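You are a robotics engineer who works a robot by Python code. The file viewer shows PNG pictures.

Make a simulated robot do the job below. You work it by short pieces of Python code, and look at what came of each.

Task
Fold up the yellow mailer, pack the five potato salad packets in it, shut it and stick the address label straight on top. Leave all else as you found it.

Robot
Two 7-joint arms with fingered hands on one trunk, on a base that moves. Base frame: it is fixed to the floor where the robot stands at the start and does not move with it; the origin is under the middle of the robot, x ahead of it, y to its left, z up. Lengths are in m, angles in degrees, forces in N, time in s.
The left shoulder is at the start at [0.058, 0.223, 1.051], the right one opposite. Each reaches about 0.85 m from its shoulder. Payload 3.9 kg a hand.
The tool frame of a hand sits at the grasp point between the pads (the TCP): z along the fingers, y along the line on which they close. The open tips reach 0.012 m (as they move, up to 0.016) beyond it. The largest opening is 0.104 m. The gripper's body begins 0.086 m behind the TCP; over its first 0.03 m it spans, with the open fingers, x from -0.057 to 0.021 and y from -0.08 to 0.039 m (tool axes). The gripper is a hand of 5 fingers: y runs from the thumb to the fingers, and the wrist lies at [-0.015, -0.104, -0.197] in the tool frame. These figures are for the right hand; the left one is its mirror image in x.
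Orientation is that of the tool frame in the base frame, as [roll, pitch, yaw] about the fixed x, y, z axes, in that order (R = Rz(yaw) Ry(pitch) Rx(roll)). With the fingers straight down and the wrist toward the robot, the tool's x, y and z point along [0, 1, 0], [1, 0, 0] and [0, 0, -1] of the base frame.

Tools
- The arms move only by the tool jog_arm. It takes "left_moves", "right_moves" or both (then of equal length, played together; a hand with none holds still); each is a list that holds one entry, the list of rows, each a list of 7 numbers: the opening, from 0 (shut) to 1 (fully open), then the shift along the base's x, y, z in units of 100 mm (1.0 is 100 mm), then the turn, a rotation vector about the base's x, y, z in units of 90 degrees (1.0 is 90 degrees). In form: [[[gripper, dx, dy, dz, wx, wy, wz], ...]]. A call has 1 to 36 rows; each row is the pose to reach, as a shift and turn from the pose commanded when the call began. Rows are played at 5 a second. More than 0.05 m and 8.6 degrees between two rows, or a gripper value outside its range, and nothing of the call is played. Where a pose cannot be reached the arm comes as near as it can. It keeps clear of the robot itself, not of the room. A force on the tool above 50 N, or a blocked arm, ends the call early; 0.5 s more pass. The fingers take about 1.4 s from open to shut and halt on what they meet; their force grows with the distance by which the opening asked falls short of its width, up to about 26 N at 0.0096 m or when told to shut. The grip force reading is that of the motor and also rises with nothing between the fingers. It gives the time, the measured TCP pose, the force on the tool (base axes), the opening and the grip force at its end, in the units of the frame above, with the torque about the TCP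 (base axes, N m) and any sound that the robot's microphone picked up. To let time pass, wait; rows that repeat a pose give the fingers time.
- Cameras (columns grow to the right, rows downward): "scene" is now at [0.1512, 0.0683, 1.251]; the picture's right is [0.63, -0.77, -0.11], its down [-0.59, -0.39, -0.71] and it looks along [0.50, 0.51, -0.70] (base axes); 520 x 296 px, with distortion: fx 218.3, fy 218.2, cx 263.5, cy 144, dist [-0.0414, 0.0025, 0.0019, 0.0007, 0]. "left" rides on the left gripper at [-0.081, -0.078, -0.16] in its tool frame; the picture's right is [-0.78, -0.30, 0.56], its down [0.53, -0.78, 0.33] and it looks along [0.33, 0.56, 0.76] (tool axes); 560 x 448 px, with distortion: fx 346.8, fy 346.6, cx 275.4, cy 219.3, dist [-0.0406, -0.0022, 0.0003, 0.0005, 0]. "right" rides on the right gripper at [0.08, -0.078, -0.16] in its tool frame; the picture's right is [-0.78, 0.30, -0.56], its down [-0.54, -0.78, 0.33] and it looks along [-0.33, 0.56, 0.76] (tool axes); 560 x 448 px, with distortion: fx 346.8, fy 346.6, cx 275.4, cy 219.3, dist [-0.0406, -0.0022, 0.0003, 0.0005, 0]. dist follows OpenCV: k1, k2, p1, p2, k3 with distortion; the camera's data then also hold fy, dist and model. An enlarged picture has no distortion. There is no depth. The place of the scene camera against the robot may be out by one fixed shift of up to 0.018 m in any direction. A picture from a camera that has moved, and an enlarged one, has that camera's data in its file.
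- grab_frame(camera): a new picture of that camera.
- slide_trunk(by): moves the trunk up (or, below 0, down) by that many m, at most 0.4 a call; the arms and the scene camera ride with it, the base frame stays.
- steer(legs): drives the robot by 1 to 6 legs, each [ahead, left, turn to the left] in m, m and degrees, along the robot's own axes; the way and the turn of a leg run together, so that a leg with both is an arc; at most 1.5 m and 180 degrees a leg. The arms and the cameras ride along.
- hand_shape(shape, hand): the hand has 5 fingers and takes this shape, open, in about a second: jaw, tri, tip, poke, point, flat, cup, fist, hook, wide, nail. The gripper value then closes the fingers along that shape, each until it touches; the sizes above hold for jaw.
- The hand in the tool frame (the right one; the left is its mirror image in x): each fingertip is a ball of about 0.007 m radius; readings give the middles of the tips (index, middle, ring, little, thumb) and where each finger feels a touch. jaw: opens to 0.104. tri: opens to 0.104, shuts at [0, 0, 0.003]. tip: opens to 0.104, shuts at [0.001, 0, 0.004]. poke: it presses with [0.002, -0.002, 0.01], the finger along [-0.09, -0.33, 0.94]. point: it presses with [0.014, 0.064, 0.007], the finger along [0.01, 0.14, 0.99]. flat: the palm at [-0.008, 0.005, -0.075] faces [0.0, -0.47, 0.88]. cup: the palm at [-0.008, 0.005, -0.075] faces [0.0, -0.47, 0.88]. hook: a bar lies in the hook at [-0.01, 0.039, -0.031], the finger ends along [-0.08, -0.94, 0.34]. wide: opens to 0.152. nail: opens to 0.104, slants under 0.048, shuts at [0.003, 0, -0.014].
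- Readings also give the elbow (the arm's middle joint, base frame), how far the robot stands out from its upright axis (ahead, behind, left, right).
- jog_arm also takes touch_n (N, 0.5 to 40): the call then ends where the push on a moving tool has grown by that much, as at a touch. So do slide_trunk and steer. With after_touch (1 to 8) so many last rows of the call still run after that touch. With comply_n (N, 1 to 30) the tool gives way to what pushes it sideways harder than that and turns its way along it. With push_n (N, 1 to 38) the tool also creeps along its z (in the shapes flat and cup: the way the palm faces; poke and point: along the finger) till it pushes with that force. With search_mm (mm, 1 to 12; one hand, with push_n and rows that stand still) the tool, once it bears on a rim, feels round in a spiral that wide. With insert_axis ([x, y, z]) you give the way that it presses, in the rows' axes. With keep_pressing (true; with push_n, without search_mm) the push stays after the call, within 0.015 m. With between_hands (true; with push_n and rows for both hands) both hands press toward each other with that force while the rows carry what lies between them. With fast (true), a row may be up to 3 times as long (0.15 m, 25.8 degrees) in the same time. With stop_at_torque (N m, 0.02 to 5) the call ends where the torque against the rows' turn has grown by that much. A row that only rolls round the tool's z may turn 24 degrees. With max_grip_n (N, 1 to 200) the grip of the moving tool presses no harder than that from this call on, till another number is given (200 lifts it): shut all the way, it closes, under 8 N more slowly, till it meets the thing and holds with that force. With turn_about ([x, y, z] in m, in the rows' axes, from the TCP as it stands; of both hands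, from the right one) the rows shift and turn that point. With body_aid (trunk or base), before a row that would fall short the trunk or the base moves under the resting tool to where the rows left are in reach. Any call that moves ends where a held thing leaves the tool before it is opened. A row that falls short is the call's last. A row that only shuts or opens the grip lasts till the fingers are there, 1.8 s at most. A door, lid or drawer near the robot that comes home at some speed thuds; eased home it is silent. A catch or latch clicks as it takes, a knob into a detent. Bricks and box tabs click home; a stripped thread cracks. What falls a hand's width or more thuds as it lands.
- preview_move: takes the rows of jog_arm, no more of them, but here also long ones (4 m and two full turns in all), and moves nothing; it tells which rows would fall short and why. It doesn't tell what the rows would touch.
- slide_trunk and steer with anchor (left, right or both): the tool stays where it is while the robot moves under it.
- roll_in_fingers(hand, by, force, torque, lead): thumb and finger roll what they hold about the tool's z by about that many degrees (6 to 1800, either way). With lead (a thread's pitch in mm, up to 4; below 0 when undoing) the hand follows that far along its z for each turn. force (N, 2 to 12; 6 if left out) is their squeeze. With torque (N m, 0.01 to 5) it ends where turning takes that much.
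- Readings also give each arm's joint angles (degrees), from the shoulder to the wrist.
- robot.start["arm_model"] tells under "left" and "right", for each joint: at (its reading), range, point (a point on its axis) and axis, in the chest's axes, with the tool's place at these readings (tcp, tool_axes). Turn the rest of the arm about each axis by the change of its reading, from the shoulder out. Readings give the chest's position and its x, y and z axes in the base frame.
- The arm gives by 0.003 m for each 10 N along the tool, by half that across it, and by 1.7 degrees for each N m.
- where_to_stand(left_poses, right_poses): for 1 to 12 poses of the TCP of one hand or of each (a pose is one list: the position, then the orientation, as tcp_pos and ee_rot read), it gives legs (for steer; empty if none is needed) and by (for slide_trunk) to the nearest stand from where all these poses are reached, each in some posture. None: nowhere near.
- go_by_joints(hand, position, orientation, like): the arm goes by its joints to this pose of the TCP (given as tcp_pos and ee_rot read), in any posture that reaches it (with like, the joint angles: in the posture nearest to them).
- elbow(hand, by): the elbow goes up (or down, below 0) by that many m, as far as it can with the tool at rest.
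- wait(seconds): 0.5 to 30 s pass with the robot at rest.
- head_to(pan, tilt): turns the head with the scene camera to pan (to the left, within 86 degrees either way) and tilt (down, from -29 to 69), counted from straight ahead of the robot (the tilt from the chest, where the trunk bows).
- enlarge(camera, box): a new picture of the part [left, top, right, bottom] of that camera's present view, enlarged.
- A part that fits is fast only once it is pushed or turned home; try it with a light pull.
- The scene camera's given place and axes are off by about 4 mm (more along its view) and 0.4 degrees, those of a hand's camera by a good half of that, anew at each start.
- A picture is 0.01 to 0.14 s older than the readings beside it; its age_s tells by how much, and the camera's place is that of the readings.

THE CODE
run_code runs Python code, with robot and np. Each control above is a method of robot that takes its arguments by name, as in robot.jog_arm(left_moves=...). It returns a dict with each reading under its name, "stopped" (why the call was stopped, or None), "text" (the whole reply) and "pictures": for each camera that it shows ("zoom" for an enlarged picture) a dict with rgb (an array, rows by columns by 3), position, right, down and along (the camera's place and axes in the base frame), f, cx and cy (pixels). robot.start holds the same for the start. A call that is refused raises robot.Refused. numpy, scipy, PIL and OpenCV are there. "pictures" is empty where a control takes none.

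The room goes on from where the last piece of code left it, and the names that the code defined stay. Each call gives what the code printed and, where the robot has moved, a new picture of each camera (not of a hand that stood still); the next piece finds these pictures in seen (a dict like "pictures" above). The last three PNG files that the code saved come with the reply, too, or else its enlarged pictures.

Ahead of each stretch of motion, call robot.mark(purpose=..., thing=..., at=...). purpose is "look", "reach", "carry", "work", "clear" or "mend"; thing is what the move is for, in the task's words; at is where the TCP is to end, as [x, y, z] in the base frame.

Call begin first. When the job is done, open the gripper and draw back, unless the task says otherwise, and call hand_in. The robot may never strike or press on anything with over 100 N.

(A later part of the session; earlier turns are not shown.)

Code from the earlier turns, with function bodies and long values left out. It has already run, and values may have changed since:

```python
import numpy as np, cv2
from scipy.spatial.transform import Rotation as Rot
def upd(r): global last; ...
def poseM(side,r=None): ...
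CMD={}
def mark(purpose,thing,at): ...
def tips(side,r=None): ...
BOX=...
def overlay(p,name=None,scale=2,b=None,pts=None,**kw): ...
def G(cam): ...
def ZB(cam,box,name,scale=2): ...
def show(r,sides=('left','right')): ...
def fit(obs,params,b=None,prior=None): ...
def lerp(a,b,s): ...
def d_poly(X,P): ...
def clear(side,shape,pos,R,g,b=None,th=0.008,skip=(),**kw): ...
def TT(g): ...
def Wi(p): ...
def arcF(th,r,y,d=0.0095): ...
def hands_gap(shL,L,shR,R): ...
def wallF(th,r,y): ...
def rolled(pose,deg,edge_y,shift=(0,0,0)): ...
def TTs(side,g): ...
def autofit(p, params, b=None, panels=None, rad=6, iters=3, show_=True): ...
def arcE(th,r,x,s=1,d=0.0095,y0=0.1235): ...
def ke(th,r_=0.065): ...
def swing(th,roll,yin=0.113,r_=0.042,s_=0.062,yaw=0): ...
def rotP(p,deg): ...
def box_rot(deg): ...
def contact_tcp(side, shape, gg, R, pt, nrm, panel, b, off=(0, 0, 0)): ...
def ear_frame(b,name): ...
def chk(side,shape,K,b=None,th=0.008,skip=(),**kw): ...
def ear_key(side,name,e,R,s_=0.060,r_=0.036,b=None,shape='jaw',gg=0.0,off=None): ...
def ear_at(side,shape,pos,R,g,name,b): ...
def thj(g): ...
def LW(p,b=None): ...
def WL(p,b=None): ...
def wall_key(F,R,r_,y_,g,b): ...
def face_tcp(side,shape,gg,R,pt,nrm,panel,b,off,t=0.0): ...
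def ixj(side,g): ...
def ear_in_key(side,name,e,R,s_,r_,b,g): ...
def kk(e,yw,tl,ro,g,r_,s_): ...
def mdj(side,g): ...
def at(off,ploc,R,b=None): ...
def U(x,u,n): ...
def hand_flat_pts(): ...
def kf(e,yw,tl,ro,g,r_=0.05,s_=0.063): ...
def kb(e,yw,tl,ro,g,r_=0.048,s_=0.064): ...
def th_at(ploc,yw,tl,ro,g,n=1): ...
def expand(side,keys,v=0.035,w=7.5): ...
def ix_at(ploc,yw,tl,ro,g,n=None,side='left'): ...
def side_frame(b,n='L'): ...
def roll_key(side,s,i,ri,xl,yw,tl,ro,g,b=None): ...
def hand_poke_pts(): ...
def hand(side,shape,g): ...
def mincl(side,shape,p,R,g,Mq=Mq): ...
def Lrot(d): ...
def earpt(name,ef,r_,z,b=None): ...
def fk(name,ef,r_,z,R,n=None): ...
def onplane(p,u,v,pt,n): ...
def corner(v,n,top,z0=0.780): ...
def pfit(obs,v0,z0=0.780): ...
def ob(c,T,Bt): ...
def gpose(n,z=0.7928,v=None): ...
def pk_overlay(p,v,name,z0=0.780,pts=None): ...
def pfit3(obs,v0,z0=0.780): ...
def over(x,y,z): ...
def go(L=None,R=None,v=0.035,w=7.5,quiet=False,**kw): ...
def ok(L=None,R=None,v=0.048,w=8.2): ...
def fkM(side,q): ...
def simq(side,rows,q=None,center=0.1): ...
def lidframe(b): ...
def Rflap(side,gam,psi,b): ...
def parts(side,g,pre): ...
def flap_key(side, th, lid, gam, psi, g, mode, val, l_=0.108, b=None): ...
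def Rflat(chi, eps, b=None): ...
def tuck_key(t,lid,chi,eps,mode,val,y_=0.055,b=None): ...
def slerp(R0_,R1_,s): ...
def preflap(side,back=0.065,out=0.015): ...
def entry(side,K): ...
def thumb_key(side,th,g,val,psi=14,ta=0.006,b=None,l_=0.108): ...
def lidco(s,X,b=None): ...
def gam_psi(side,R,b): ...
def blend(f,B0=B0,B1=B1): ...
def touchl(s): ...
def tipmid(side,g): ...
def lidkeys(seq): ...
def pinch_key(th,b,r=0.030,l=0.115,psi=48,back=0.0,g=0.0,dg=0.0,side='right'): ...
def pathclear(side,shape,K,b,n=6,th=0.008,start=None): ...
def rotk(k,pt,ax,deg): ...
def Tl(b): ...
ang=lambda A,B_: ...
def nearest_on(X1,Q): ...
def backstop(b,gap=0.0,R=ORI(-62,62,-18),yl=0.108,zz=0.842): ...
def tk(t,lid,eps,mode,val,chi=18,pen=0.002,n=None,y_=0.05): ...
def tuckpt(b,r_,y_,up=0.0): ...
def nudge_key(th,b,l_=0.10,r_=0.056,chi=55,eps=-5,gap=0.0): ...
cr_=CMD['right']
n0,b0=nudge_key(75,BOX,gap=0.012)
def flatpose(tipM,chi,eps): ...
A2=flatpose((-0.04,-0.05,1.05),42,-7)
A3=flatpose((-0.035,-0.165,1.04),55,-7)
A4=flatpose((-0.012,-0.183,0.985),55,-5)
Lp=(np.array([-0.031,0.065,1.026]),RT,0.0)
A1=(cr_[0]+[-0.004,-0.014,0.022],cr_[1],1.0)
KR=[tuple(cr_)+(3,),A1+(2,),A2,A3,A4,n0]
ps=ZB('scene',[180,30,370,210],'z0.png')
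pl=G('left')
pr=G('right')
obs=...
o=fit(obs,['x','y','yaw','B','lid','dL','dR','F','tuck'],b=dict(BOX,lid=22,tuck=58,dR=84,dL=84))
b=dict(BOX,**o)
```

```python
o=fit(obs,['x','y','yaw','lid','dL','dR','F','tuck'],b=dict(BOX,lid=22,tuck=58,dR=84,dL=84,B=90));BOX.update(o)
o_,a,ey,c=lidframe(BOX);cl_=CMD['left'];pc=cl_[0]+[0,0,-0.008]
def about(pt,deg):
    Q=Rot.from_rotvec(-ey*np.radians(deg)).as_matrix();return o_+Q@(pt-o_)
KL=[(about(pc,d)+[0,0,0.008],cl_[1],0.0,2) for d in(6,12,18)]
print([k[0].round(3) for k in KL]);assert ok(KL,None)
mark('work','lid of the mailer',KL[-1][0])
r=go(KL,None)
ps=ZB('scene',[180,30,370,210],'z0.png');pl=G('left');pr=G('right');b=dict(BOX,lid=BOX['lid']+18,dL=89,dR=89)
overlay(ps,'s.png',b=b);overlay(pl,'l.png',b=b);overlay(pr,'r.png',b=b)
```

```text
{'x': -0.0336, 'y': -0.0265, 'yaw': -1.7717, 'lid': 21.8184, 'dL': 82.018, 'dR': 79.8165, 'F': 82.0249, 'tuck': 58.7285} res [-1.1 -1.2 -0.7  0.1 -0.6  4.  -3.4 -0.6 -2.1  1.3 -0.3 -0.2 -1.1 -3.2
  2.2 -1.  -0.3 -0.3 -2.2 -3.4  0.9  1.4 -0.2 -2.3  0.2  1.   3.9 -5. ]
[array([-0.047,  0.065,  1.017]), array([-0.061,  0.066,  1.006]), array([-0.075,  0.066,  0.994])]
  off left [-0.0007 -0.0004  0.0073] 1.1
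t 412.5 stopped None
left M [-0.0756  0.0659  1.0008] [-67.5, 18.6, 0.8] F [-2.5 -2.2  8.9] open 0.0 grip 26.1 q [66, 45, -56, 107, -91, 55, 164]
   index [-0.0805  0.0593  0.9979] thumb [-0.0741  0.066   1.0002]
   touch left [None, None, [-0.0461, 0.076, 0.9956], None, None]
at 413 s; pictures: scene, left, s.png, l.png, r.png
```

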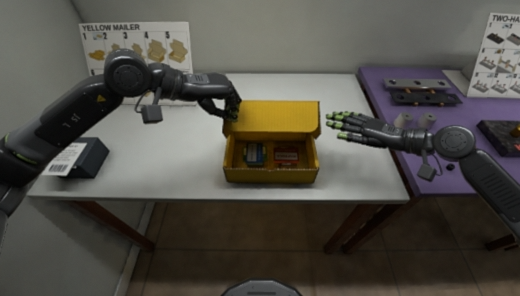

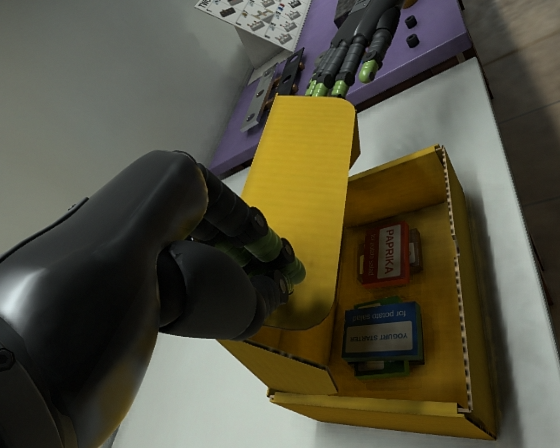

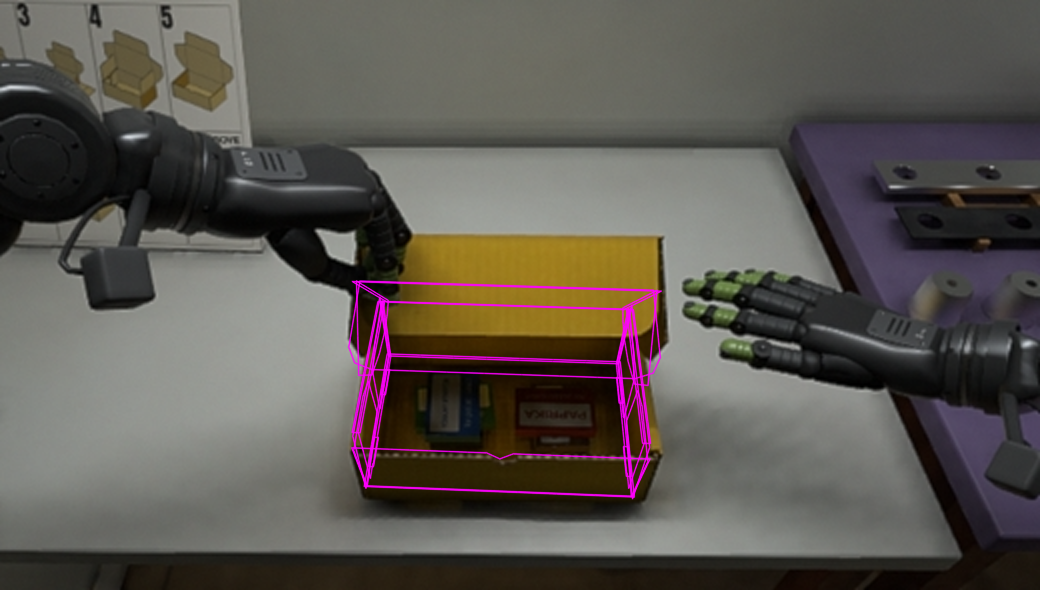

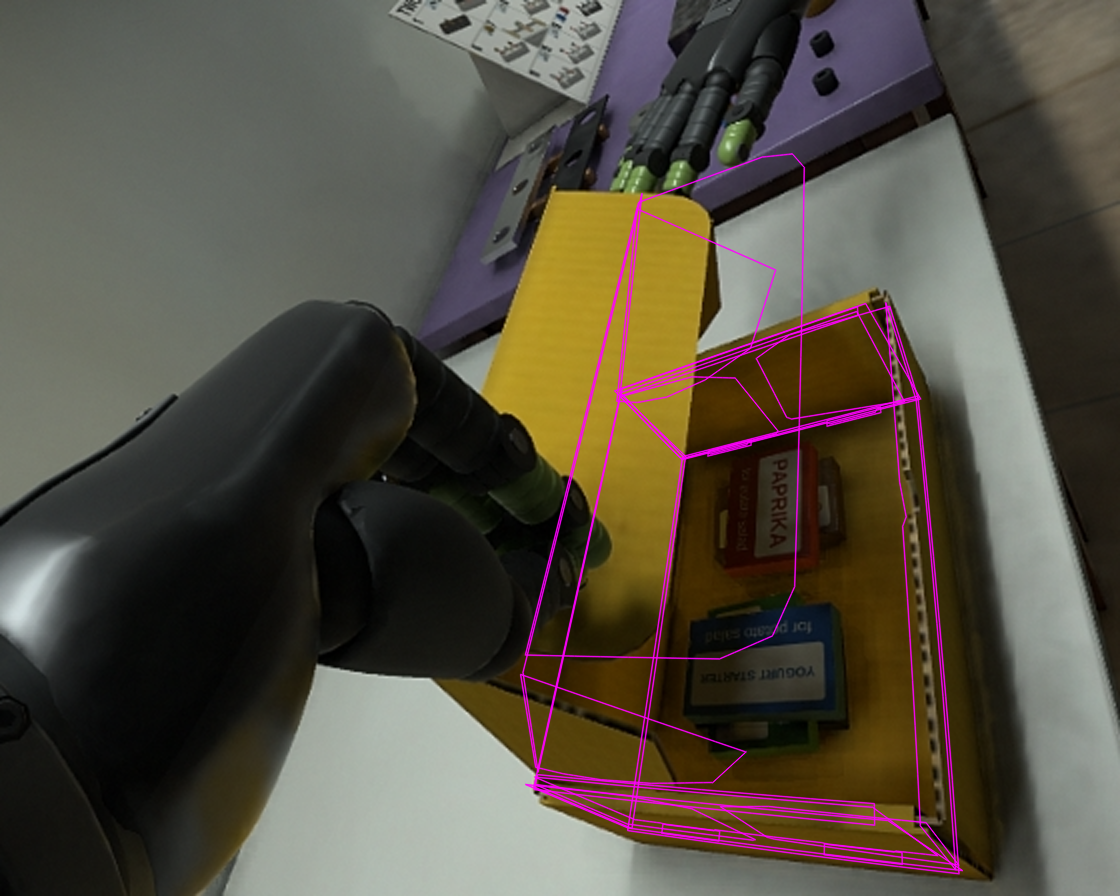

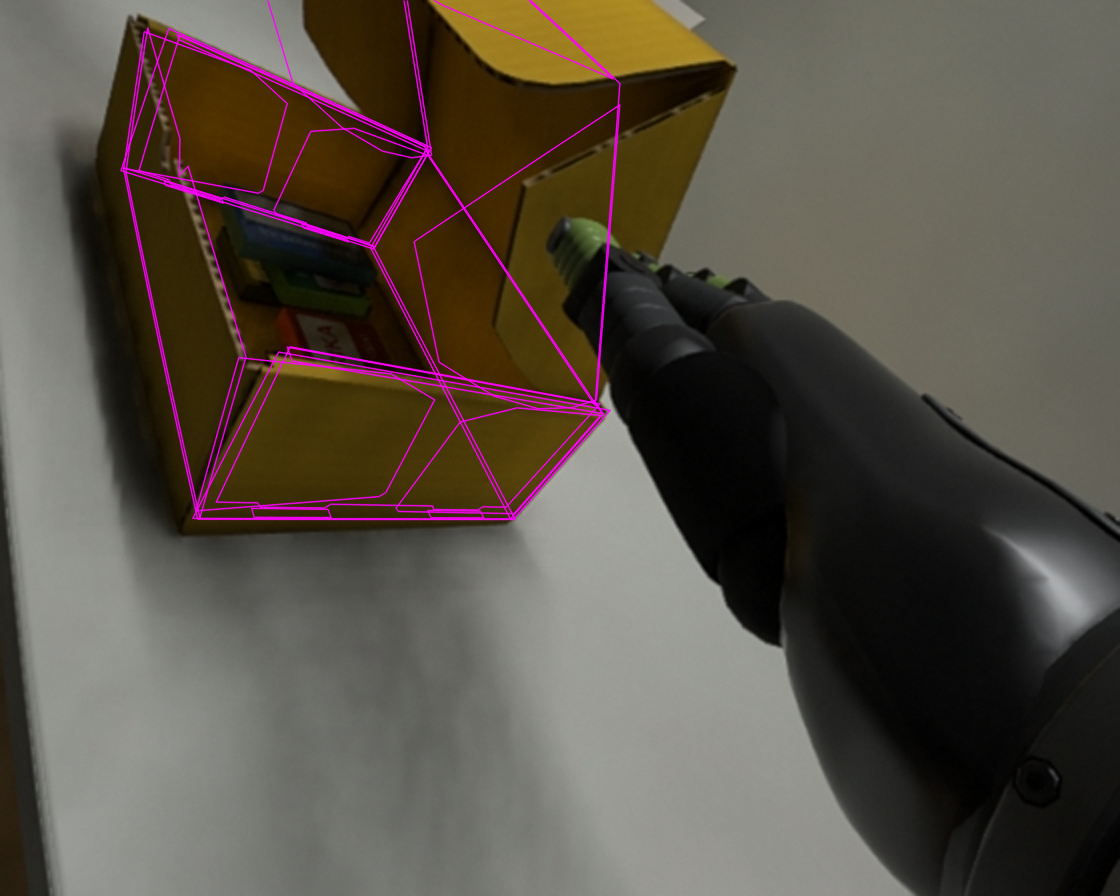

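```python
ps=ZB('scene',[180,30,370,210],'z0.png');pl=G('left');pr=G('right')
obs=[(ps,(662,238),'lid',2),(pl,(657,741),'dL',5),(pl,(554,190),'lid',2),(pl,(430,679),'lid',1),(pl,(720,306),'dR',4),
(pr,(526,184),'dR',5),(pr,(496,327),'dR',4),(pr,(733,67),'lid',2),(pr,(424,150),'lid',0),(pr,(241,358),'front',5),(pr,(133,17),'front',1),(pr,(486,68),'tuck',4)]
o=fit(obs,['x','y','yaw','lid','dL','dR','F','tuck'],b=dict(BOX,lid=25,tuck=90));b=dict(BOX,**o)
z1=ZB('right',[230,140,330,220],'z1.png');z2=ZB('left',[250,350,370,430],'z2.png');z3=ZB('right',[140,10,240,90],'z3.png')
```

```text
{'x': -0.0365, 'y': -0.0235, 'yaw': 0.4779, 'lid': 25.4052, 'dL': 84.459, 'dR': 81.4427, 'F': 80.6051, 'tuck': 98.4194} res [ -2.8  -0.6   2.5   0.4   1.    3.2 -11.5 -11.1  -1.    4.5   0.1   2.4
  -0.7   1.   -5.3  -0.3  -3.9  -1.3   2.1   0.2  -3.4   1.2  -4.1  -0. ]
at 413 s; pictures: z1.png, z2.png, z3.png
```

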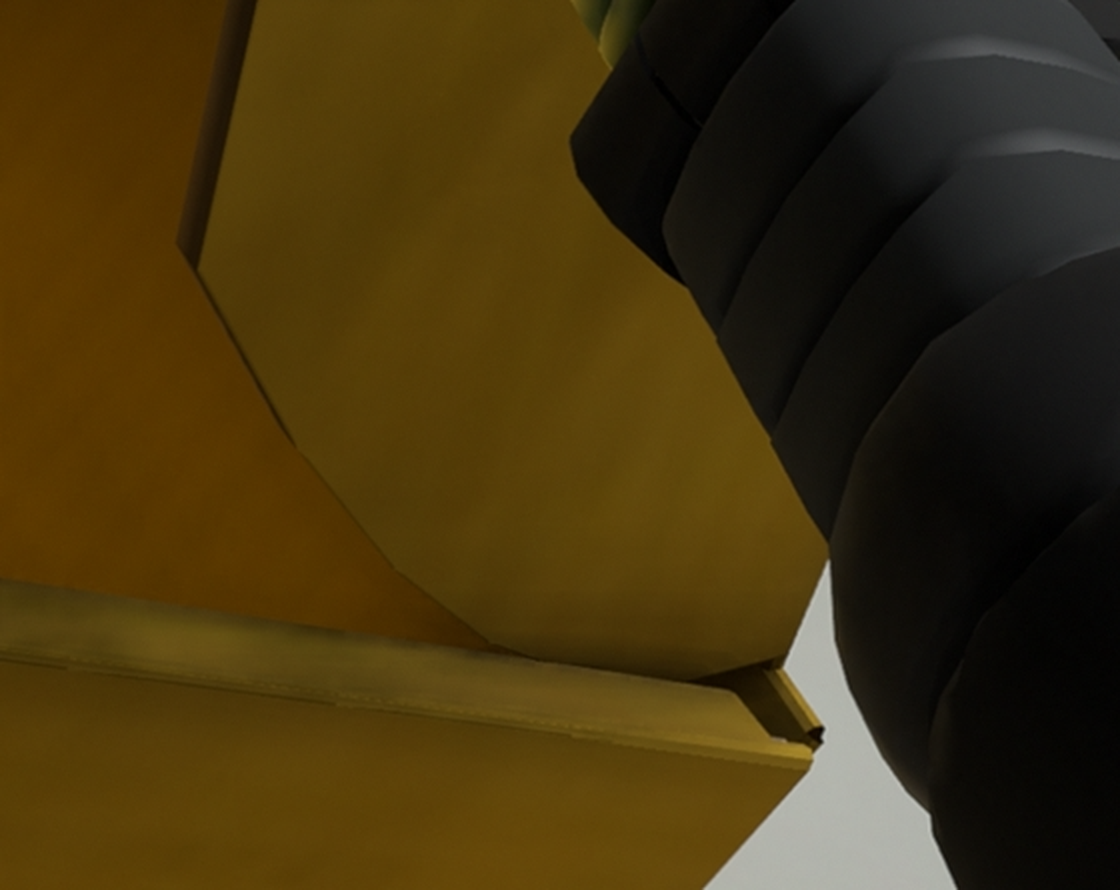

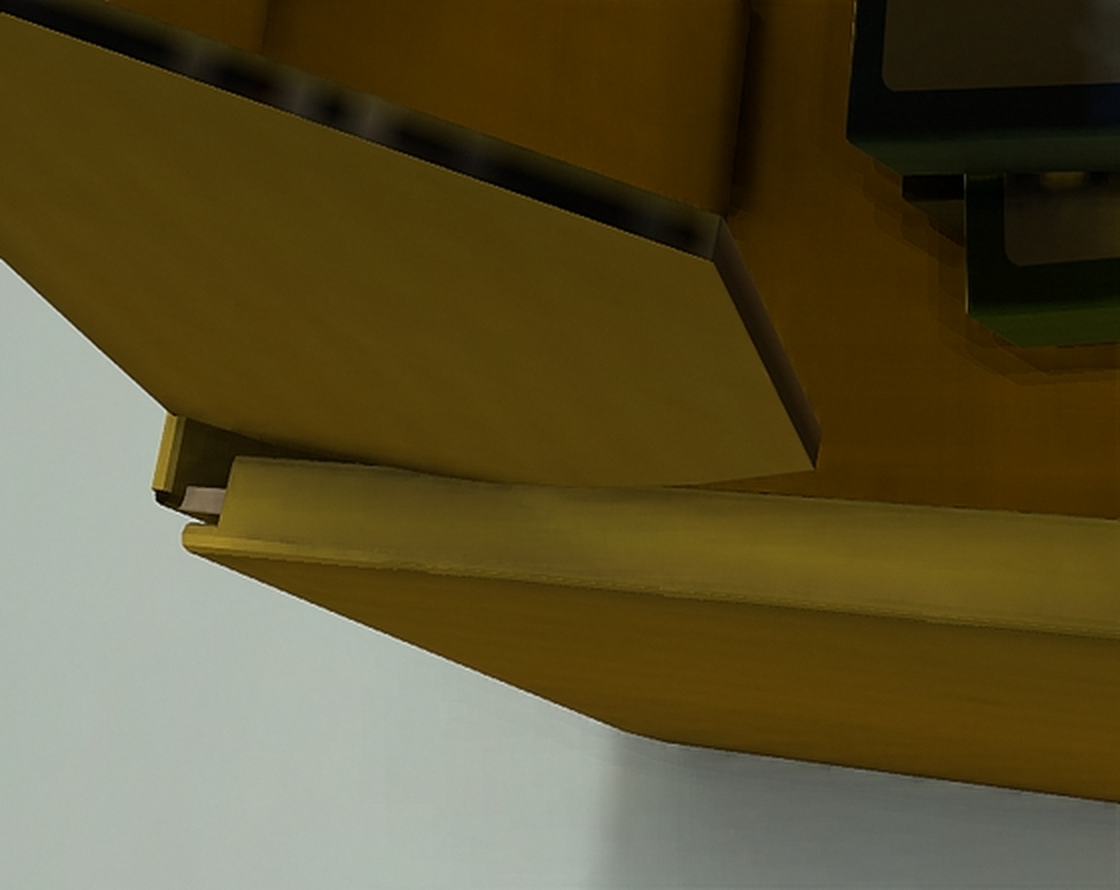

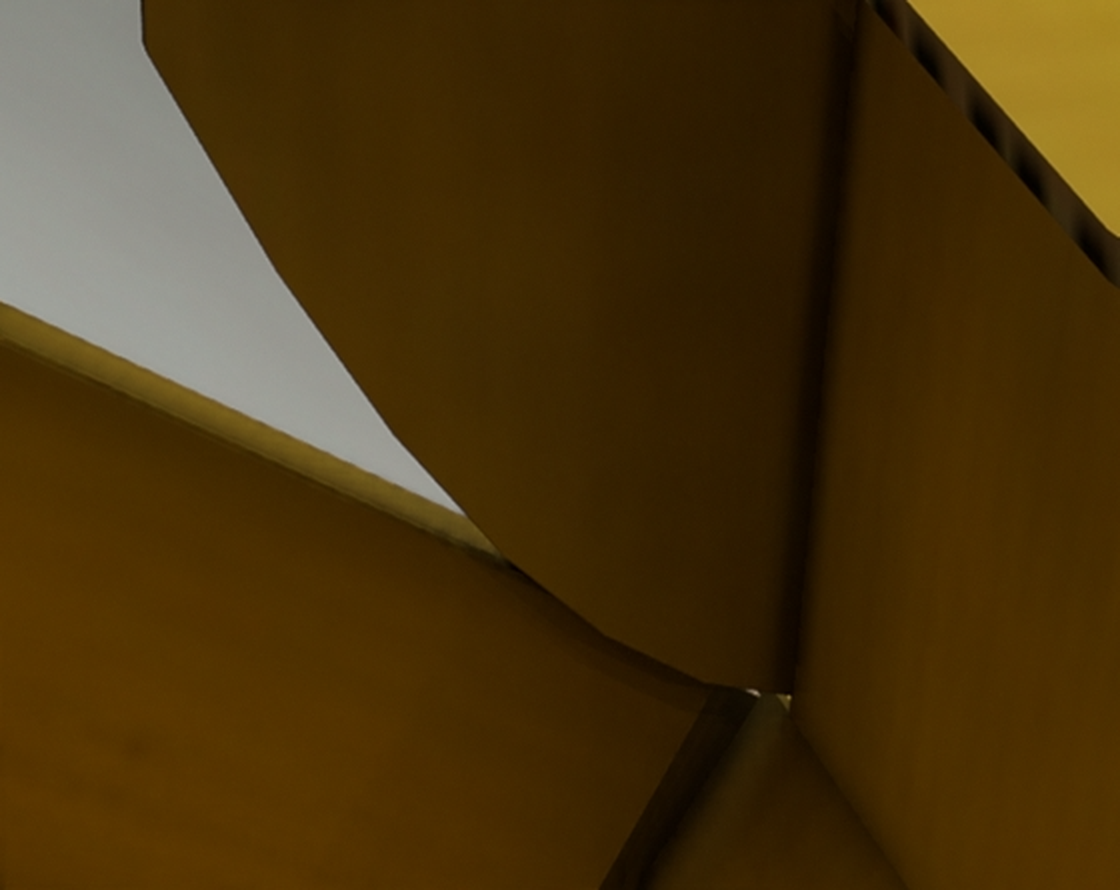

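```python
obs2=[o_ for i,o_ in enumerate(obs) if i!=3]
o=fit(obs2,['x','y','yaw','lid','dL','dR','F','tuck'],b=dict(BOX,lid=25,tuck=90));BOX.update(o)
print('ix',lidco('right',tips('right')[0]))
nA,_=nudge_key(BOX['dR'],BOX,l_=0.098,r_=0.056,gap=0.001);nB,_=nudge_key(92,BOX,l_=0.098,r_=0.055)
b2=dict(BOX,lid=BOX['lid']+9);nC,b2_=nudge_key(92,b2,l_=0.10,r_=0.052)
print(CMD['right'][0].round(3),nA[0].round(3),nB[0].round(3),nC[0].round(3),clear('right','flat',*nC,b=dict(b2_,tuck=72),th=0.02))
cl_=CMD['left']
KL=[tuple(cl_)+(4,),(np.array([-0.088,0.066,0.996]),cl_[1],0.0,2),(np.array([-0.101,0.066,0.9945]),cl_[1],0.0,2)]
KR=[nA+(2,),nB+(2,),nC+(4,)]
assert ok(KL,KR)
mark('mend','dust flaps of the mailer',nC[0])
r=go(KL,KR)
ps=ZB('scene',[180,30,370,210],'z0.png');pl=G('left');pr=G('right');b=dict(b2_,tuck=72,dL=88)
overlay(ps,'s.png',b=b);overlay(pl,'l.png',b=b);overlay(pr,'r.png',b=b)
```

```text
{'x': -0.0381, 'y': -0.0265, 'yaw': -0.2806, 'lid': 24.3254, 'dL': 82.3715, 'dR': 82.0965, 'F': 81.7247, 'tuck': 99.566} res [-0.5 -1.1 -2.4 -0.6  1.1  0.2  0.5  1.4  1.4  0.  -1.   0.3 -1.3 -0.
 -2.8  0.3  0.3  1.5 -1.3  2.5 -1.5 -0. ]
ix [0.039, 0.037, 0.108]
[-0.078 -0.244  0.882] [-0.087 -0.227  0.869] [-0.088 -0.217  0.868] [-0.096 -0.217  0.857] {'dR': ('ixtip', 3)}
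  off left [0.0001 0.0008 0.0026] 0.7
t 415.4 stopped None
left M [-0.1009  0.0668  0.9971] [-67.4, 18.4, 0.1] F [ 0.9 -0.7  2.9] open 0.0 grip 26.0 q [65, 48, -56, 112, -92, 54, 168]
   index [-0.1058  0.0601  0.9943] thumb [-0.0994  0.0669  0.9964]
right M [-0.096  -0.2175  0.8575] [55.1, 25.3, 4.1] F [-0.4  0.2 -0.8] open 0.0004 grip 0.1 q [19, 56, -24, 104, 100, -43, -45]
   index [-0.0586 -0.1516  0.9187] thumb [-0.106  -0.171   0.9275]
   touch left [None, None, [-0.0698, 0.0763, 0.9898], None, None]
at 415 s; pictures: scene, right, left, s.png, l.png, r.png
```

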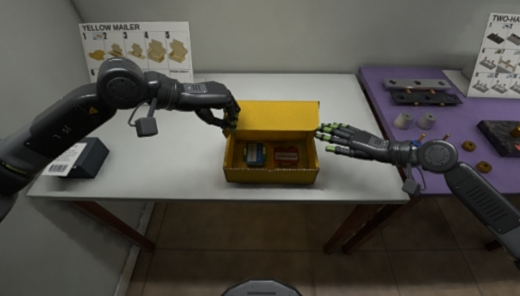

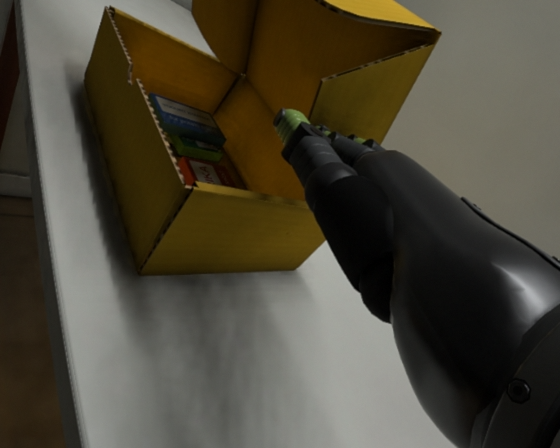

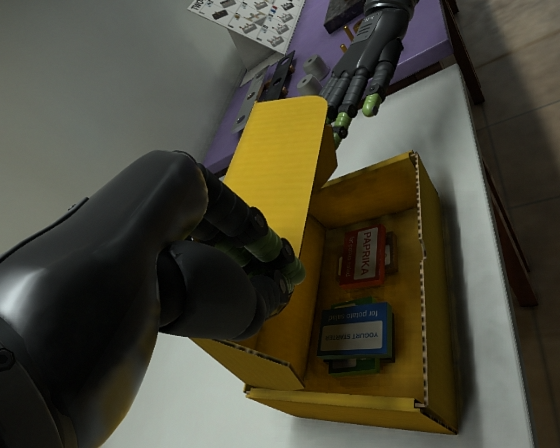

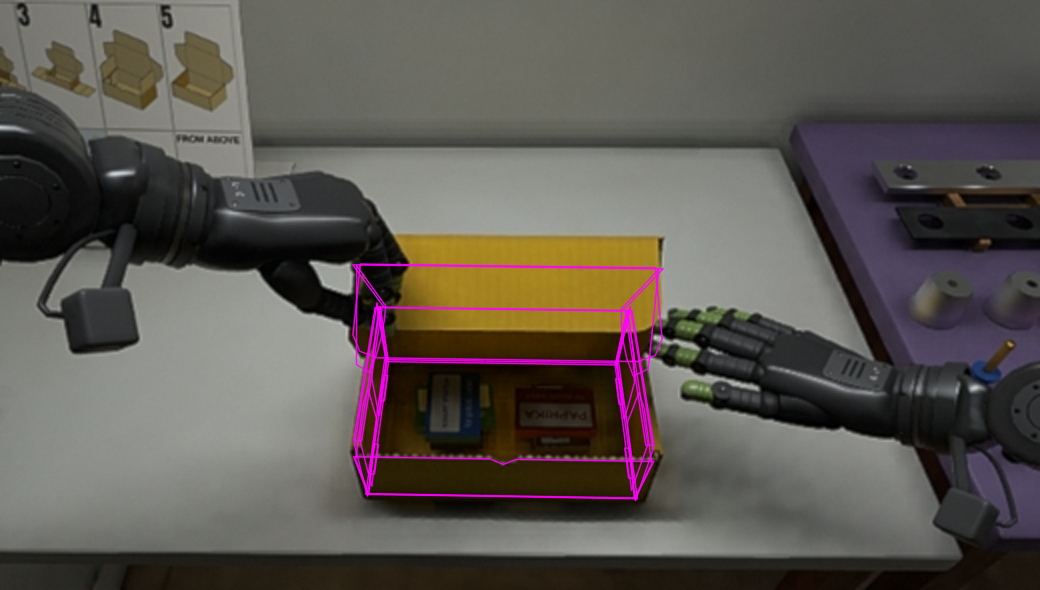

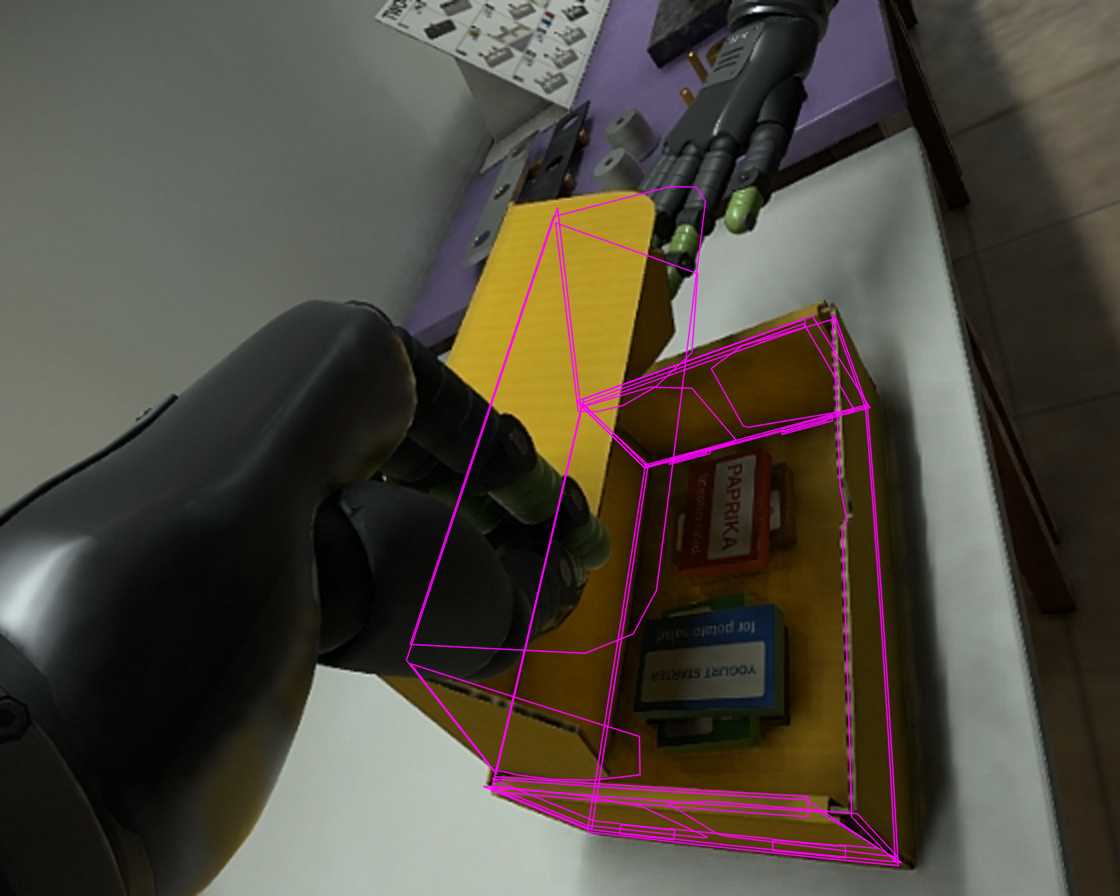

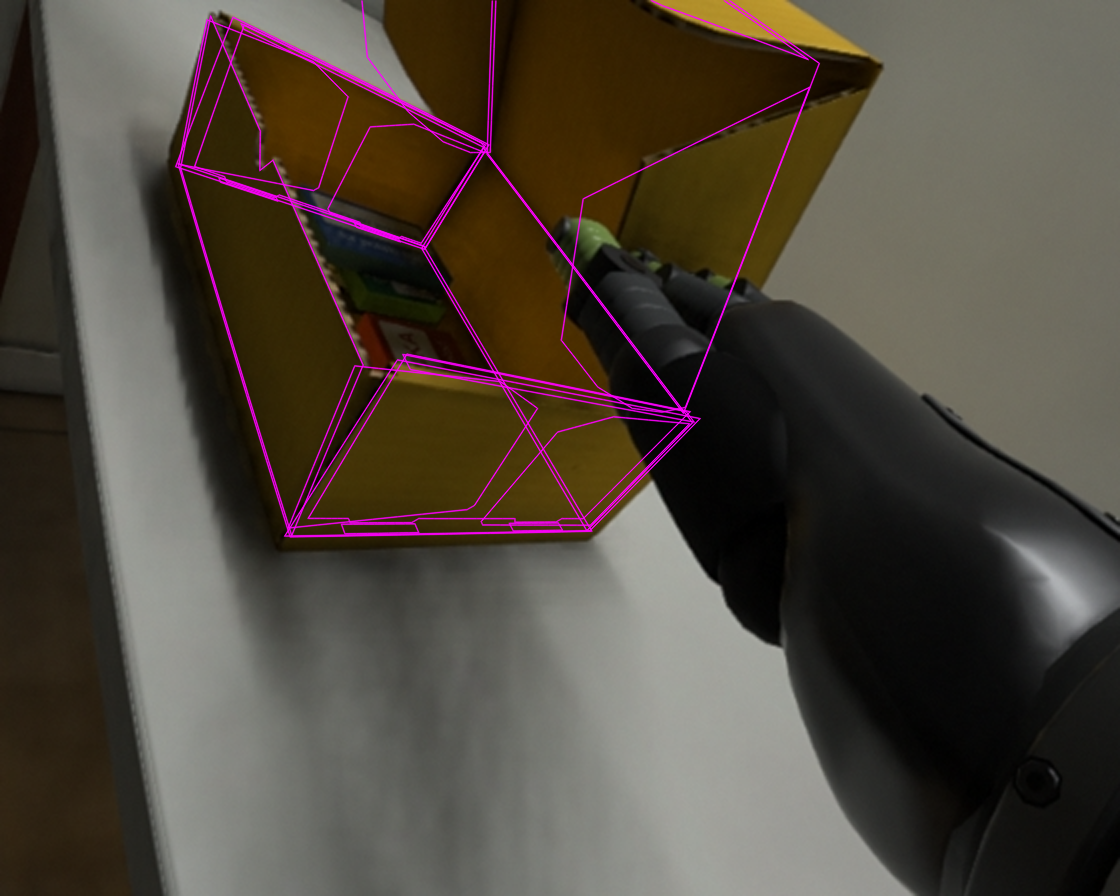

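```python
r=upd(robot.wait(seconds=1.0));show(r,['left','right']);print(r['left_moment'])
z3=ZB('right',[180,10,280,90],'z3.png');z2=ZB('left',[230,340,330,420],'z2.png');z1=ZB('left',[270,110,370,210],'z1.png')
```

```text
t 416.4 stopped None
left M [-0.1008  0.0668  0.997 ] [-67.6, 18.4, 0.1] F [-0.2  0.3  2.9] open 0.0 grip 26.3 q [65, 48, -56, 112, -92, 54, 168]
   index [-0.1058  0.0601  0.9942] thumb [-0.0993  0.0668  0.9963]
right M [-0.0956 -0.2173  0.8576] [54.9, 25.3, 4.1] F [0.5 0.5 0.9] open 0.0004 grip 0.0 q [19, 56, -24, 104, 100, -43, -45]
   index [-0.0577 -0.1516  0.916 ] thumb [-0.1056 -0.1708  0.9276]
   touch left [None, None, [-0.0706, 0.0753, 0.9893], None, None]
   touch right [[-0.0568, -0.1434, 0.9207], None, None, None, None]
  > left_mean force: [-0.11, -0.04, 3.36]
  > right_mean force: [-0.02, -0.54, 0.08]
[0.06, -0.05, -0.02]
at 416 s; pictures: scene, z3.png, z2.png, z1.png
```

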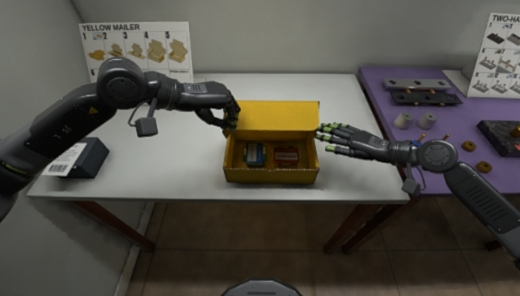

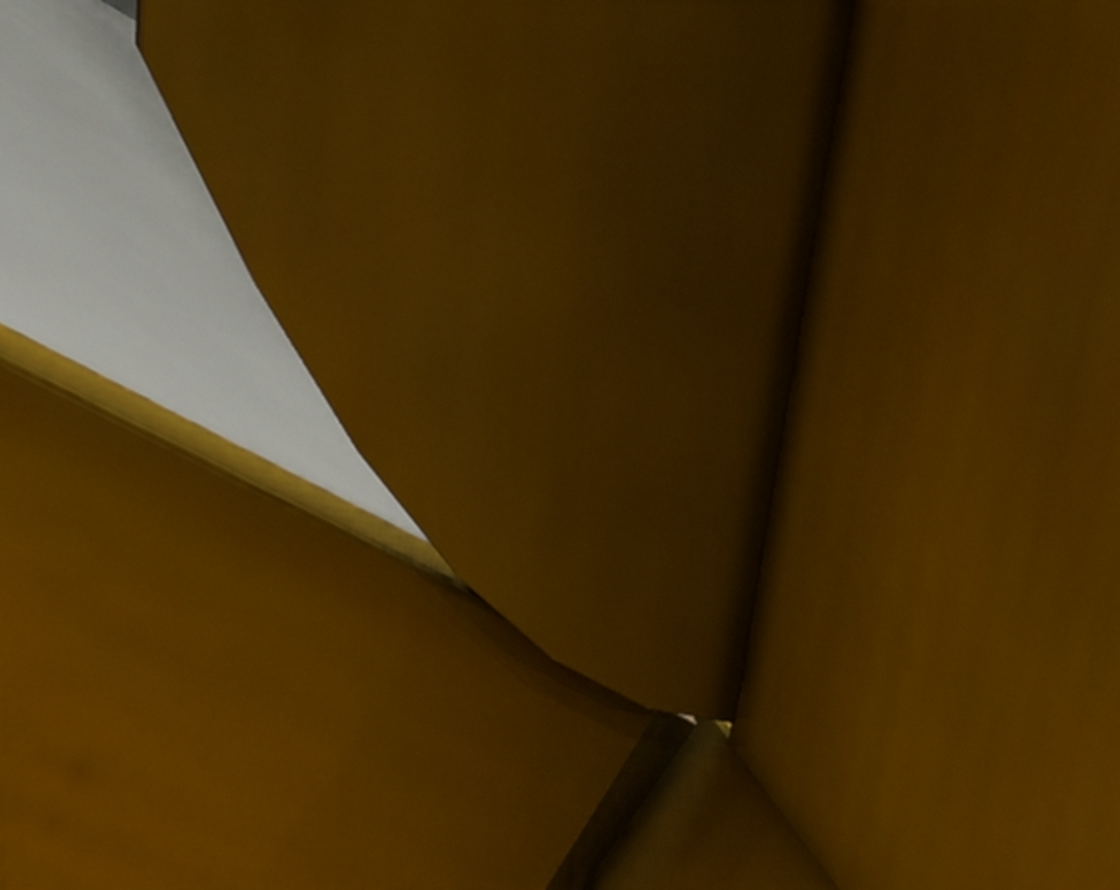

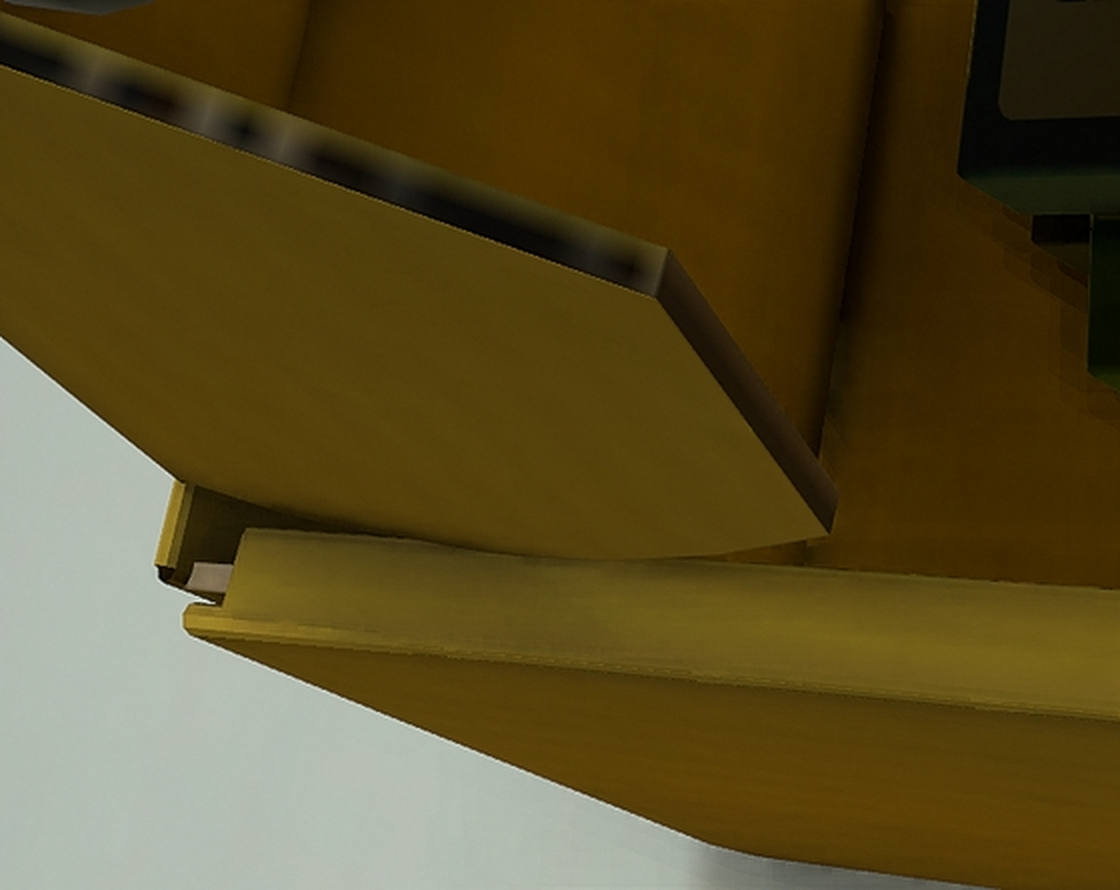

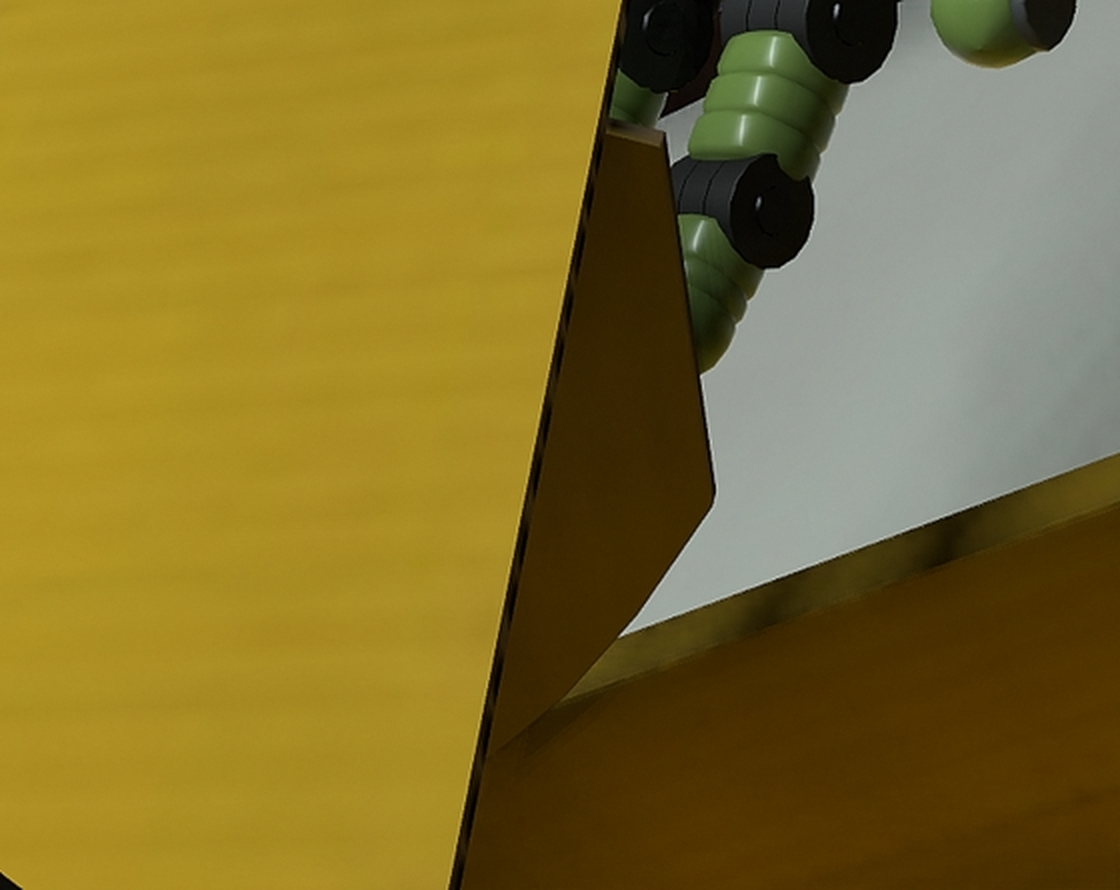

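```python
print((np.array(tips('left'))-poseM('left')[0]).round(4))
R_=CMD['left'][1];y_=0.064
KL=[(np.array([x,y_,z]),R_,0.0,n) for x,z,n in((-0.090,1.016,2),(-0.039,1.021,2),(-0.040,1.0135,1),(-0.051,1.008,2),(-0.064,1.001,2),(-0.078,0.989,2))]
assert ok(KL,None)
mark('work','lid of the mailer',KL[-1][0])
r=go(KL,None)
ps=ZB('scene',[180,30,370,210],'z0.png');pl=G('left');pr=G('right');b=dict(BOX,lid=44,tuck=46,dL=88,dR=90)
overlay(ps,'s.png',b=b);overlay(pl,'l.png',b=b);overlay(pr,'r.png',b=b)
```

```text
[[-0.0049 -0.0067 -0.0028]
 [ 0.0113  0.0019 -0.0012]
 [ 0.0259  0.0085  0.0003]
 [ 0.0405  0.0148  0.0134]
 [ 0.0015  0.     -0.0007]]
  off left [0.0004 0.0018 0.0065] 0.9
t 419.1 stopped None
left M [-0.0776  0.0658  0.9955] [-67.4, 18.5, 0.3] F [-3.2  0.6  6.7] open 0.0 grip 26.3 q [66, 44, -56, 107, -91, 55, 164]
   index [-0.0824  0.0591  0.9927] thumb [-0.0761  0.0658  0.9948]
   touch left [None, None, [-0.0506, 0.073, 0.989], None, None]
   touch right [[-0.0583, -0.1429, 0.9239], None, None, None, None]
at 419 s; pictures: scene, right, left, s.png, l.png, r.png
```

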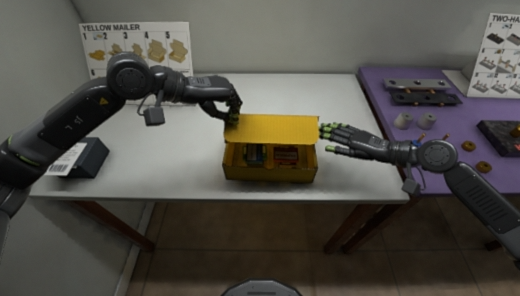

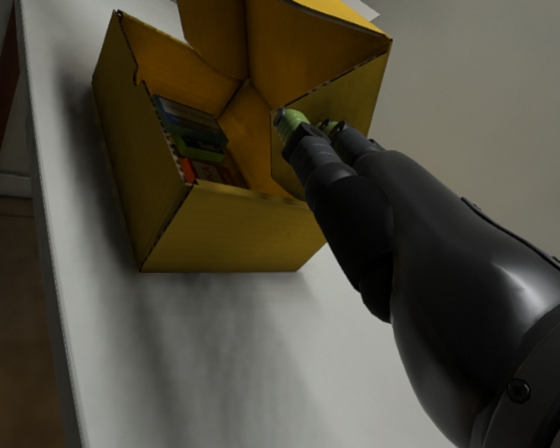

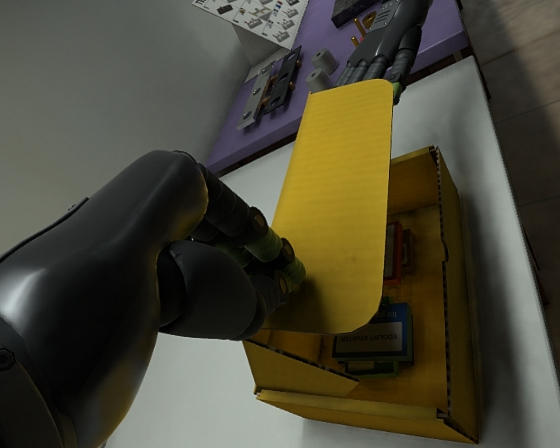

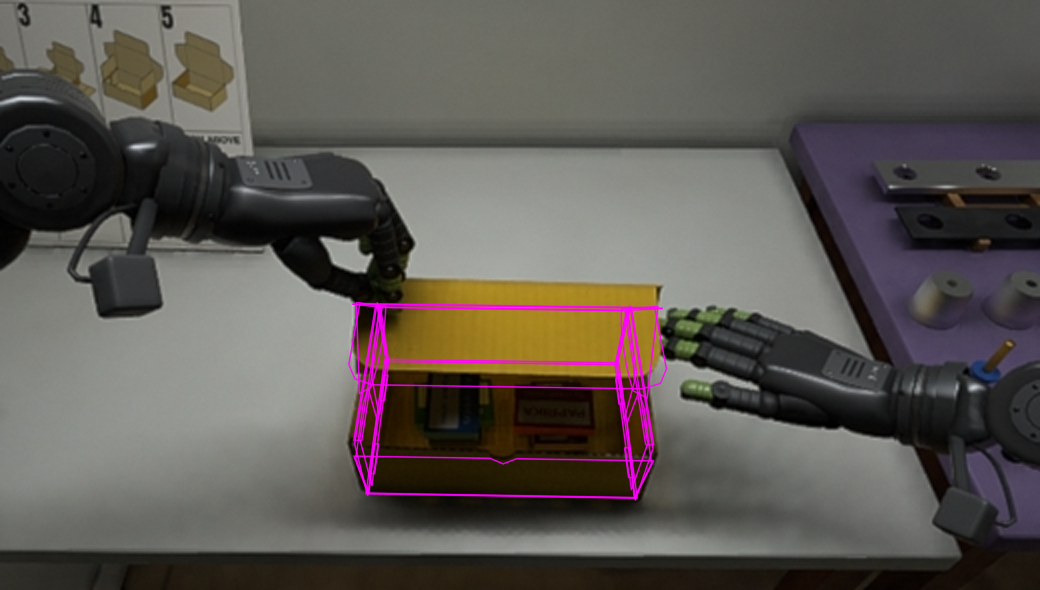

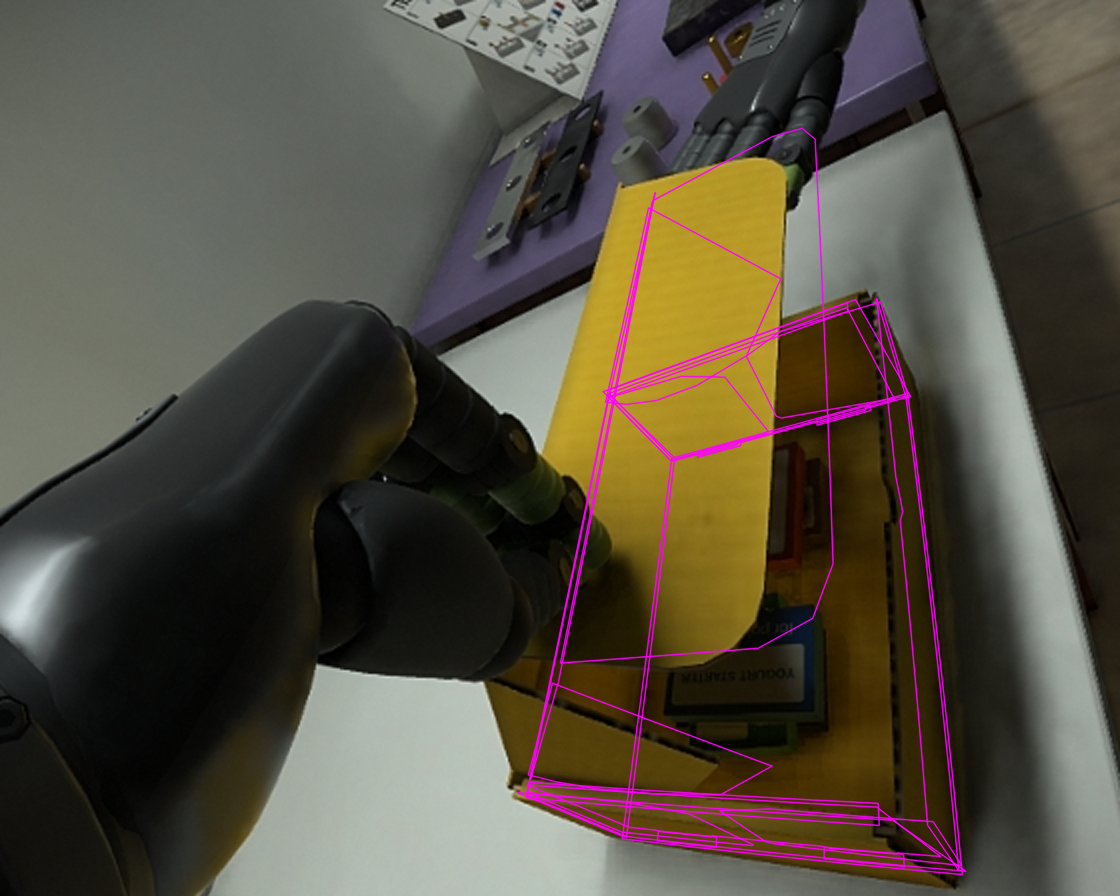

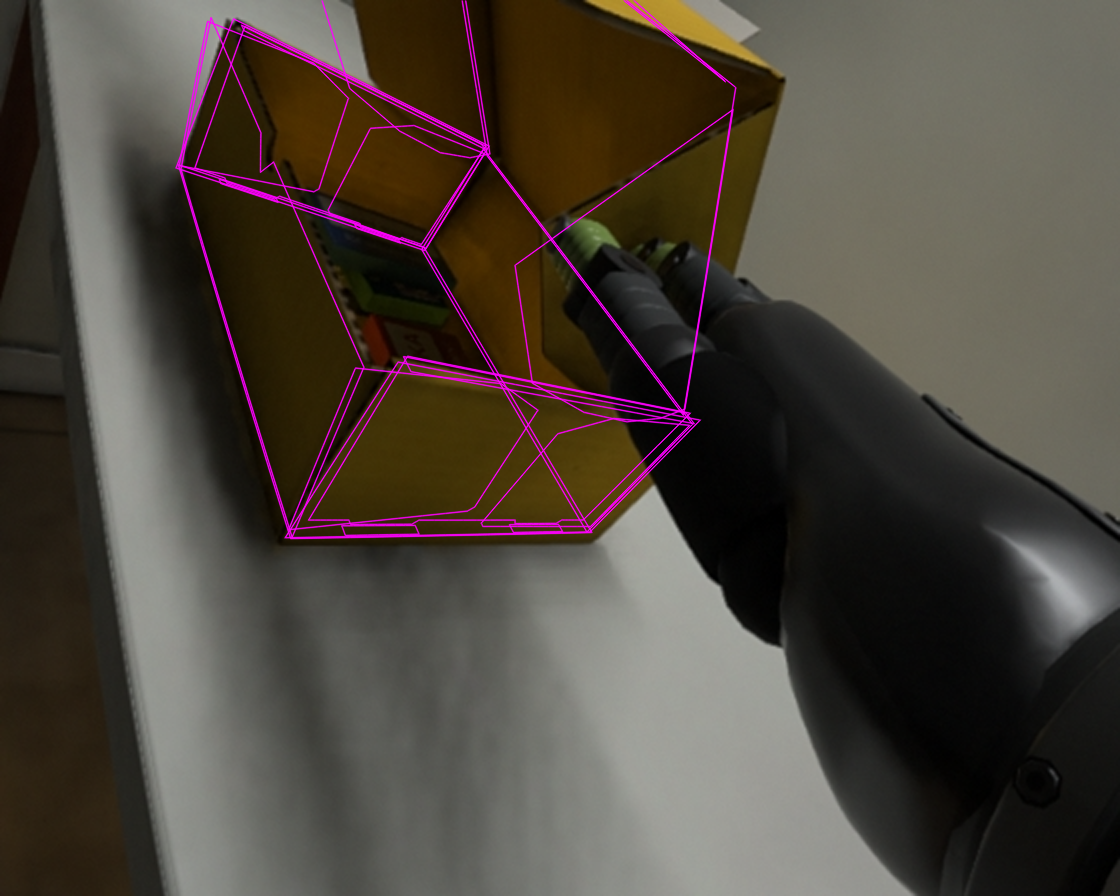

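```python
ps=ZB('scene',[180,30,370,210],'z0.png');pl=G('left');pr=G('right')
obs=[(ps,(661,287),'lid',2),(ps,(643,501),'front',6),(ps,(362,490),'front',0),(ps,(505,462),'front',3),(pl,(717,763),'dL',5),(pl,(618,186),'lid',2),(pl,(893,838),'front',1),(pl,(877,295),'front',5),
(pr,(783,79),'lid',2),(pr,(494,153),'lid',0),(pr,(369,367),'front',5),(pr,(229,20),'front',1),(pr,(544,350),'dR',4),(pl,(786,175),'tuck',4),(pl,(756,615),'tuck',3)]
o=fit(obs,['x','y','yaw','lid','dL','dR','F','tuck'],b=dict(BOX,lid=38,tuck=55,dR=90,dL=88));BOX.update(o)
overlay(ps,'s.png');overlay(pl,'l.png');overlay(pr,'r.png')
```

```text
{'x': -0.0348, 'y': -0.0263, 'yaw': -2.0137, 'lid': 37.8993, 'dL': 86.7345, 'dR': 94.0526, 'F': 83.3456, 'tuck': 67.8101} res [ 0.2 -0.9 -5.6 -1.8  1.8 -2.  -2.9 -2.1 -1.9 -0.3  0.5  0.7  1.8 -2.8
 -2.2  3.9 -0.2 -4.3  1.   4.1 -1.2 -3.5  0.1  1.7 -0.6  0.3 -0.6  3.7
  2.6 -5.5]
at 419 s; pictures: s.png, l.png, r.png
```

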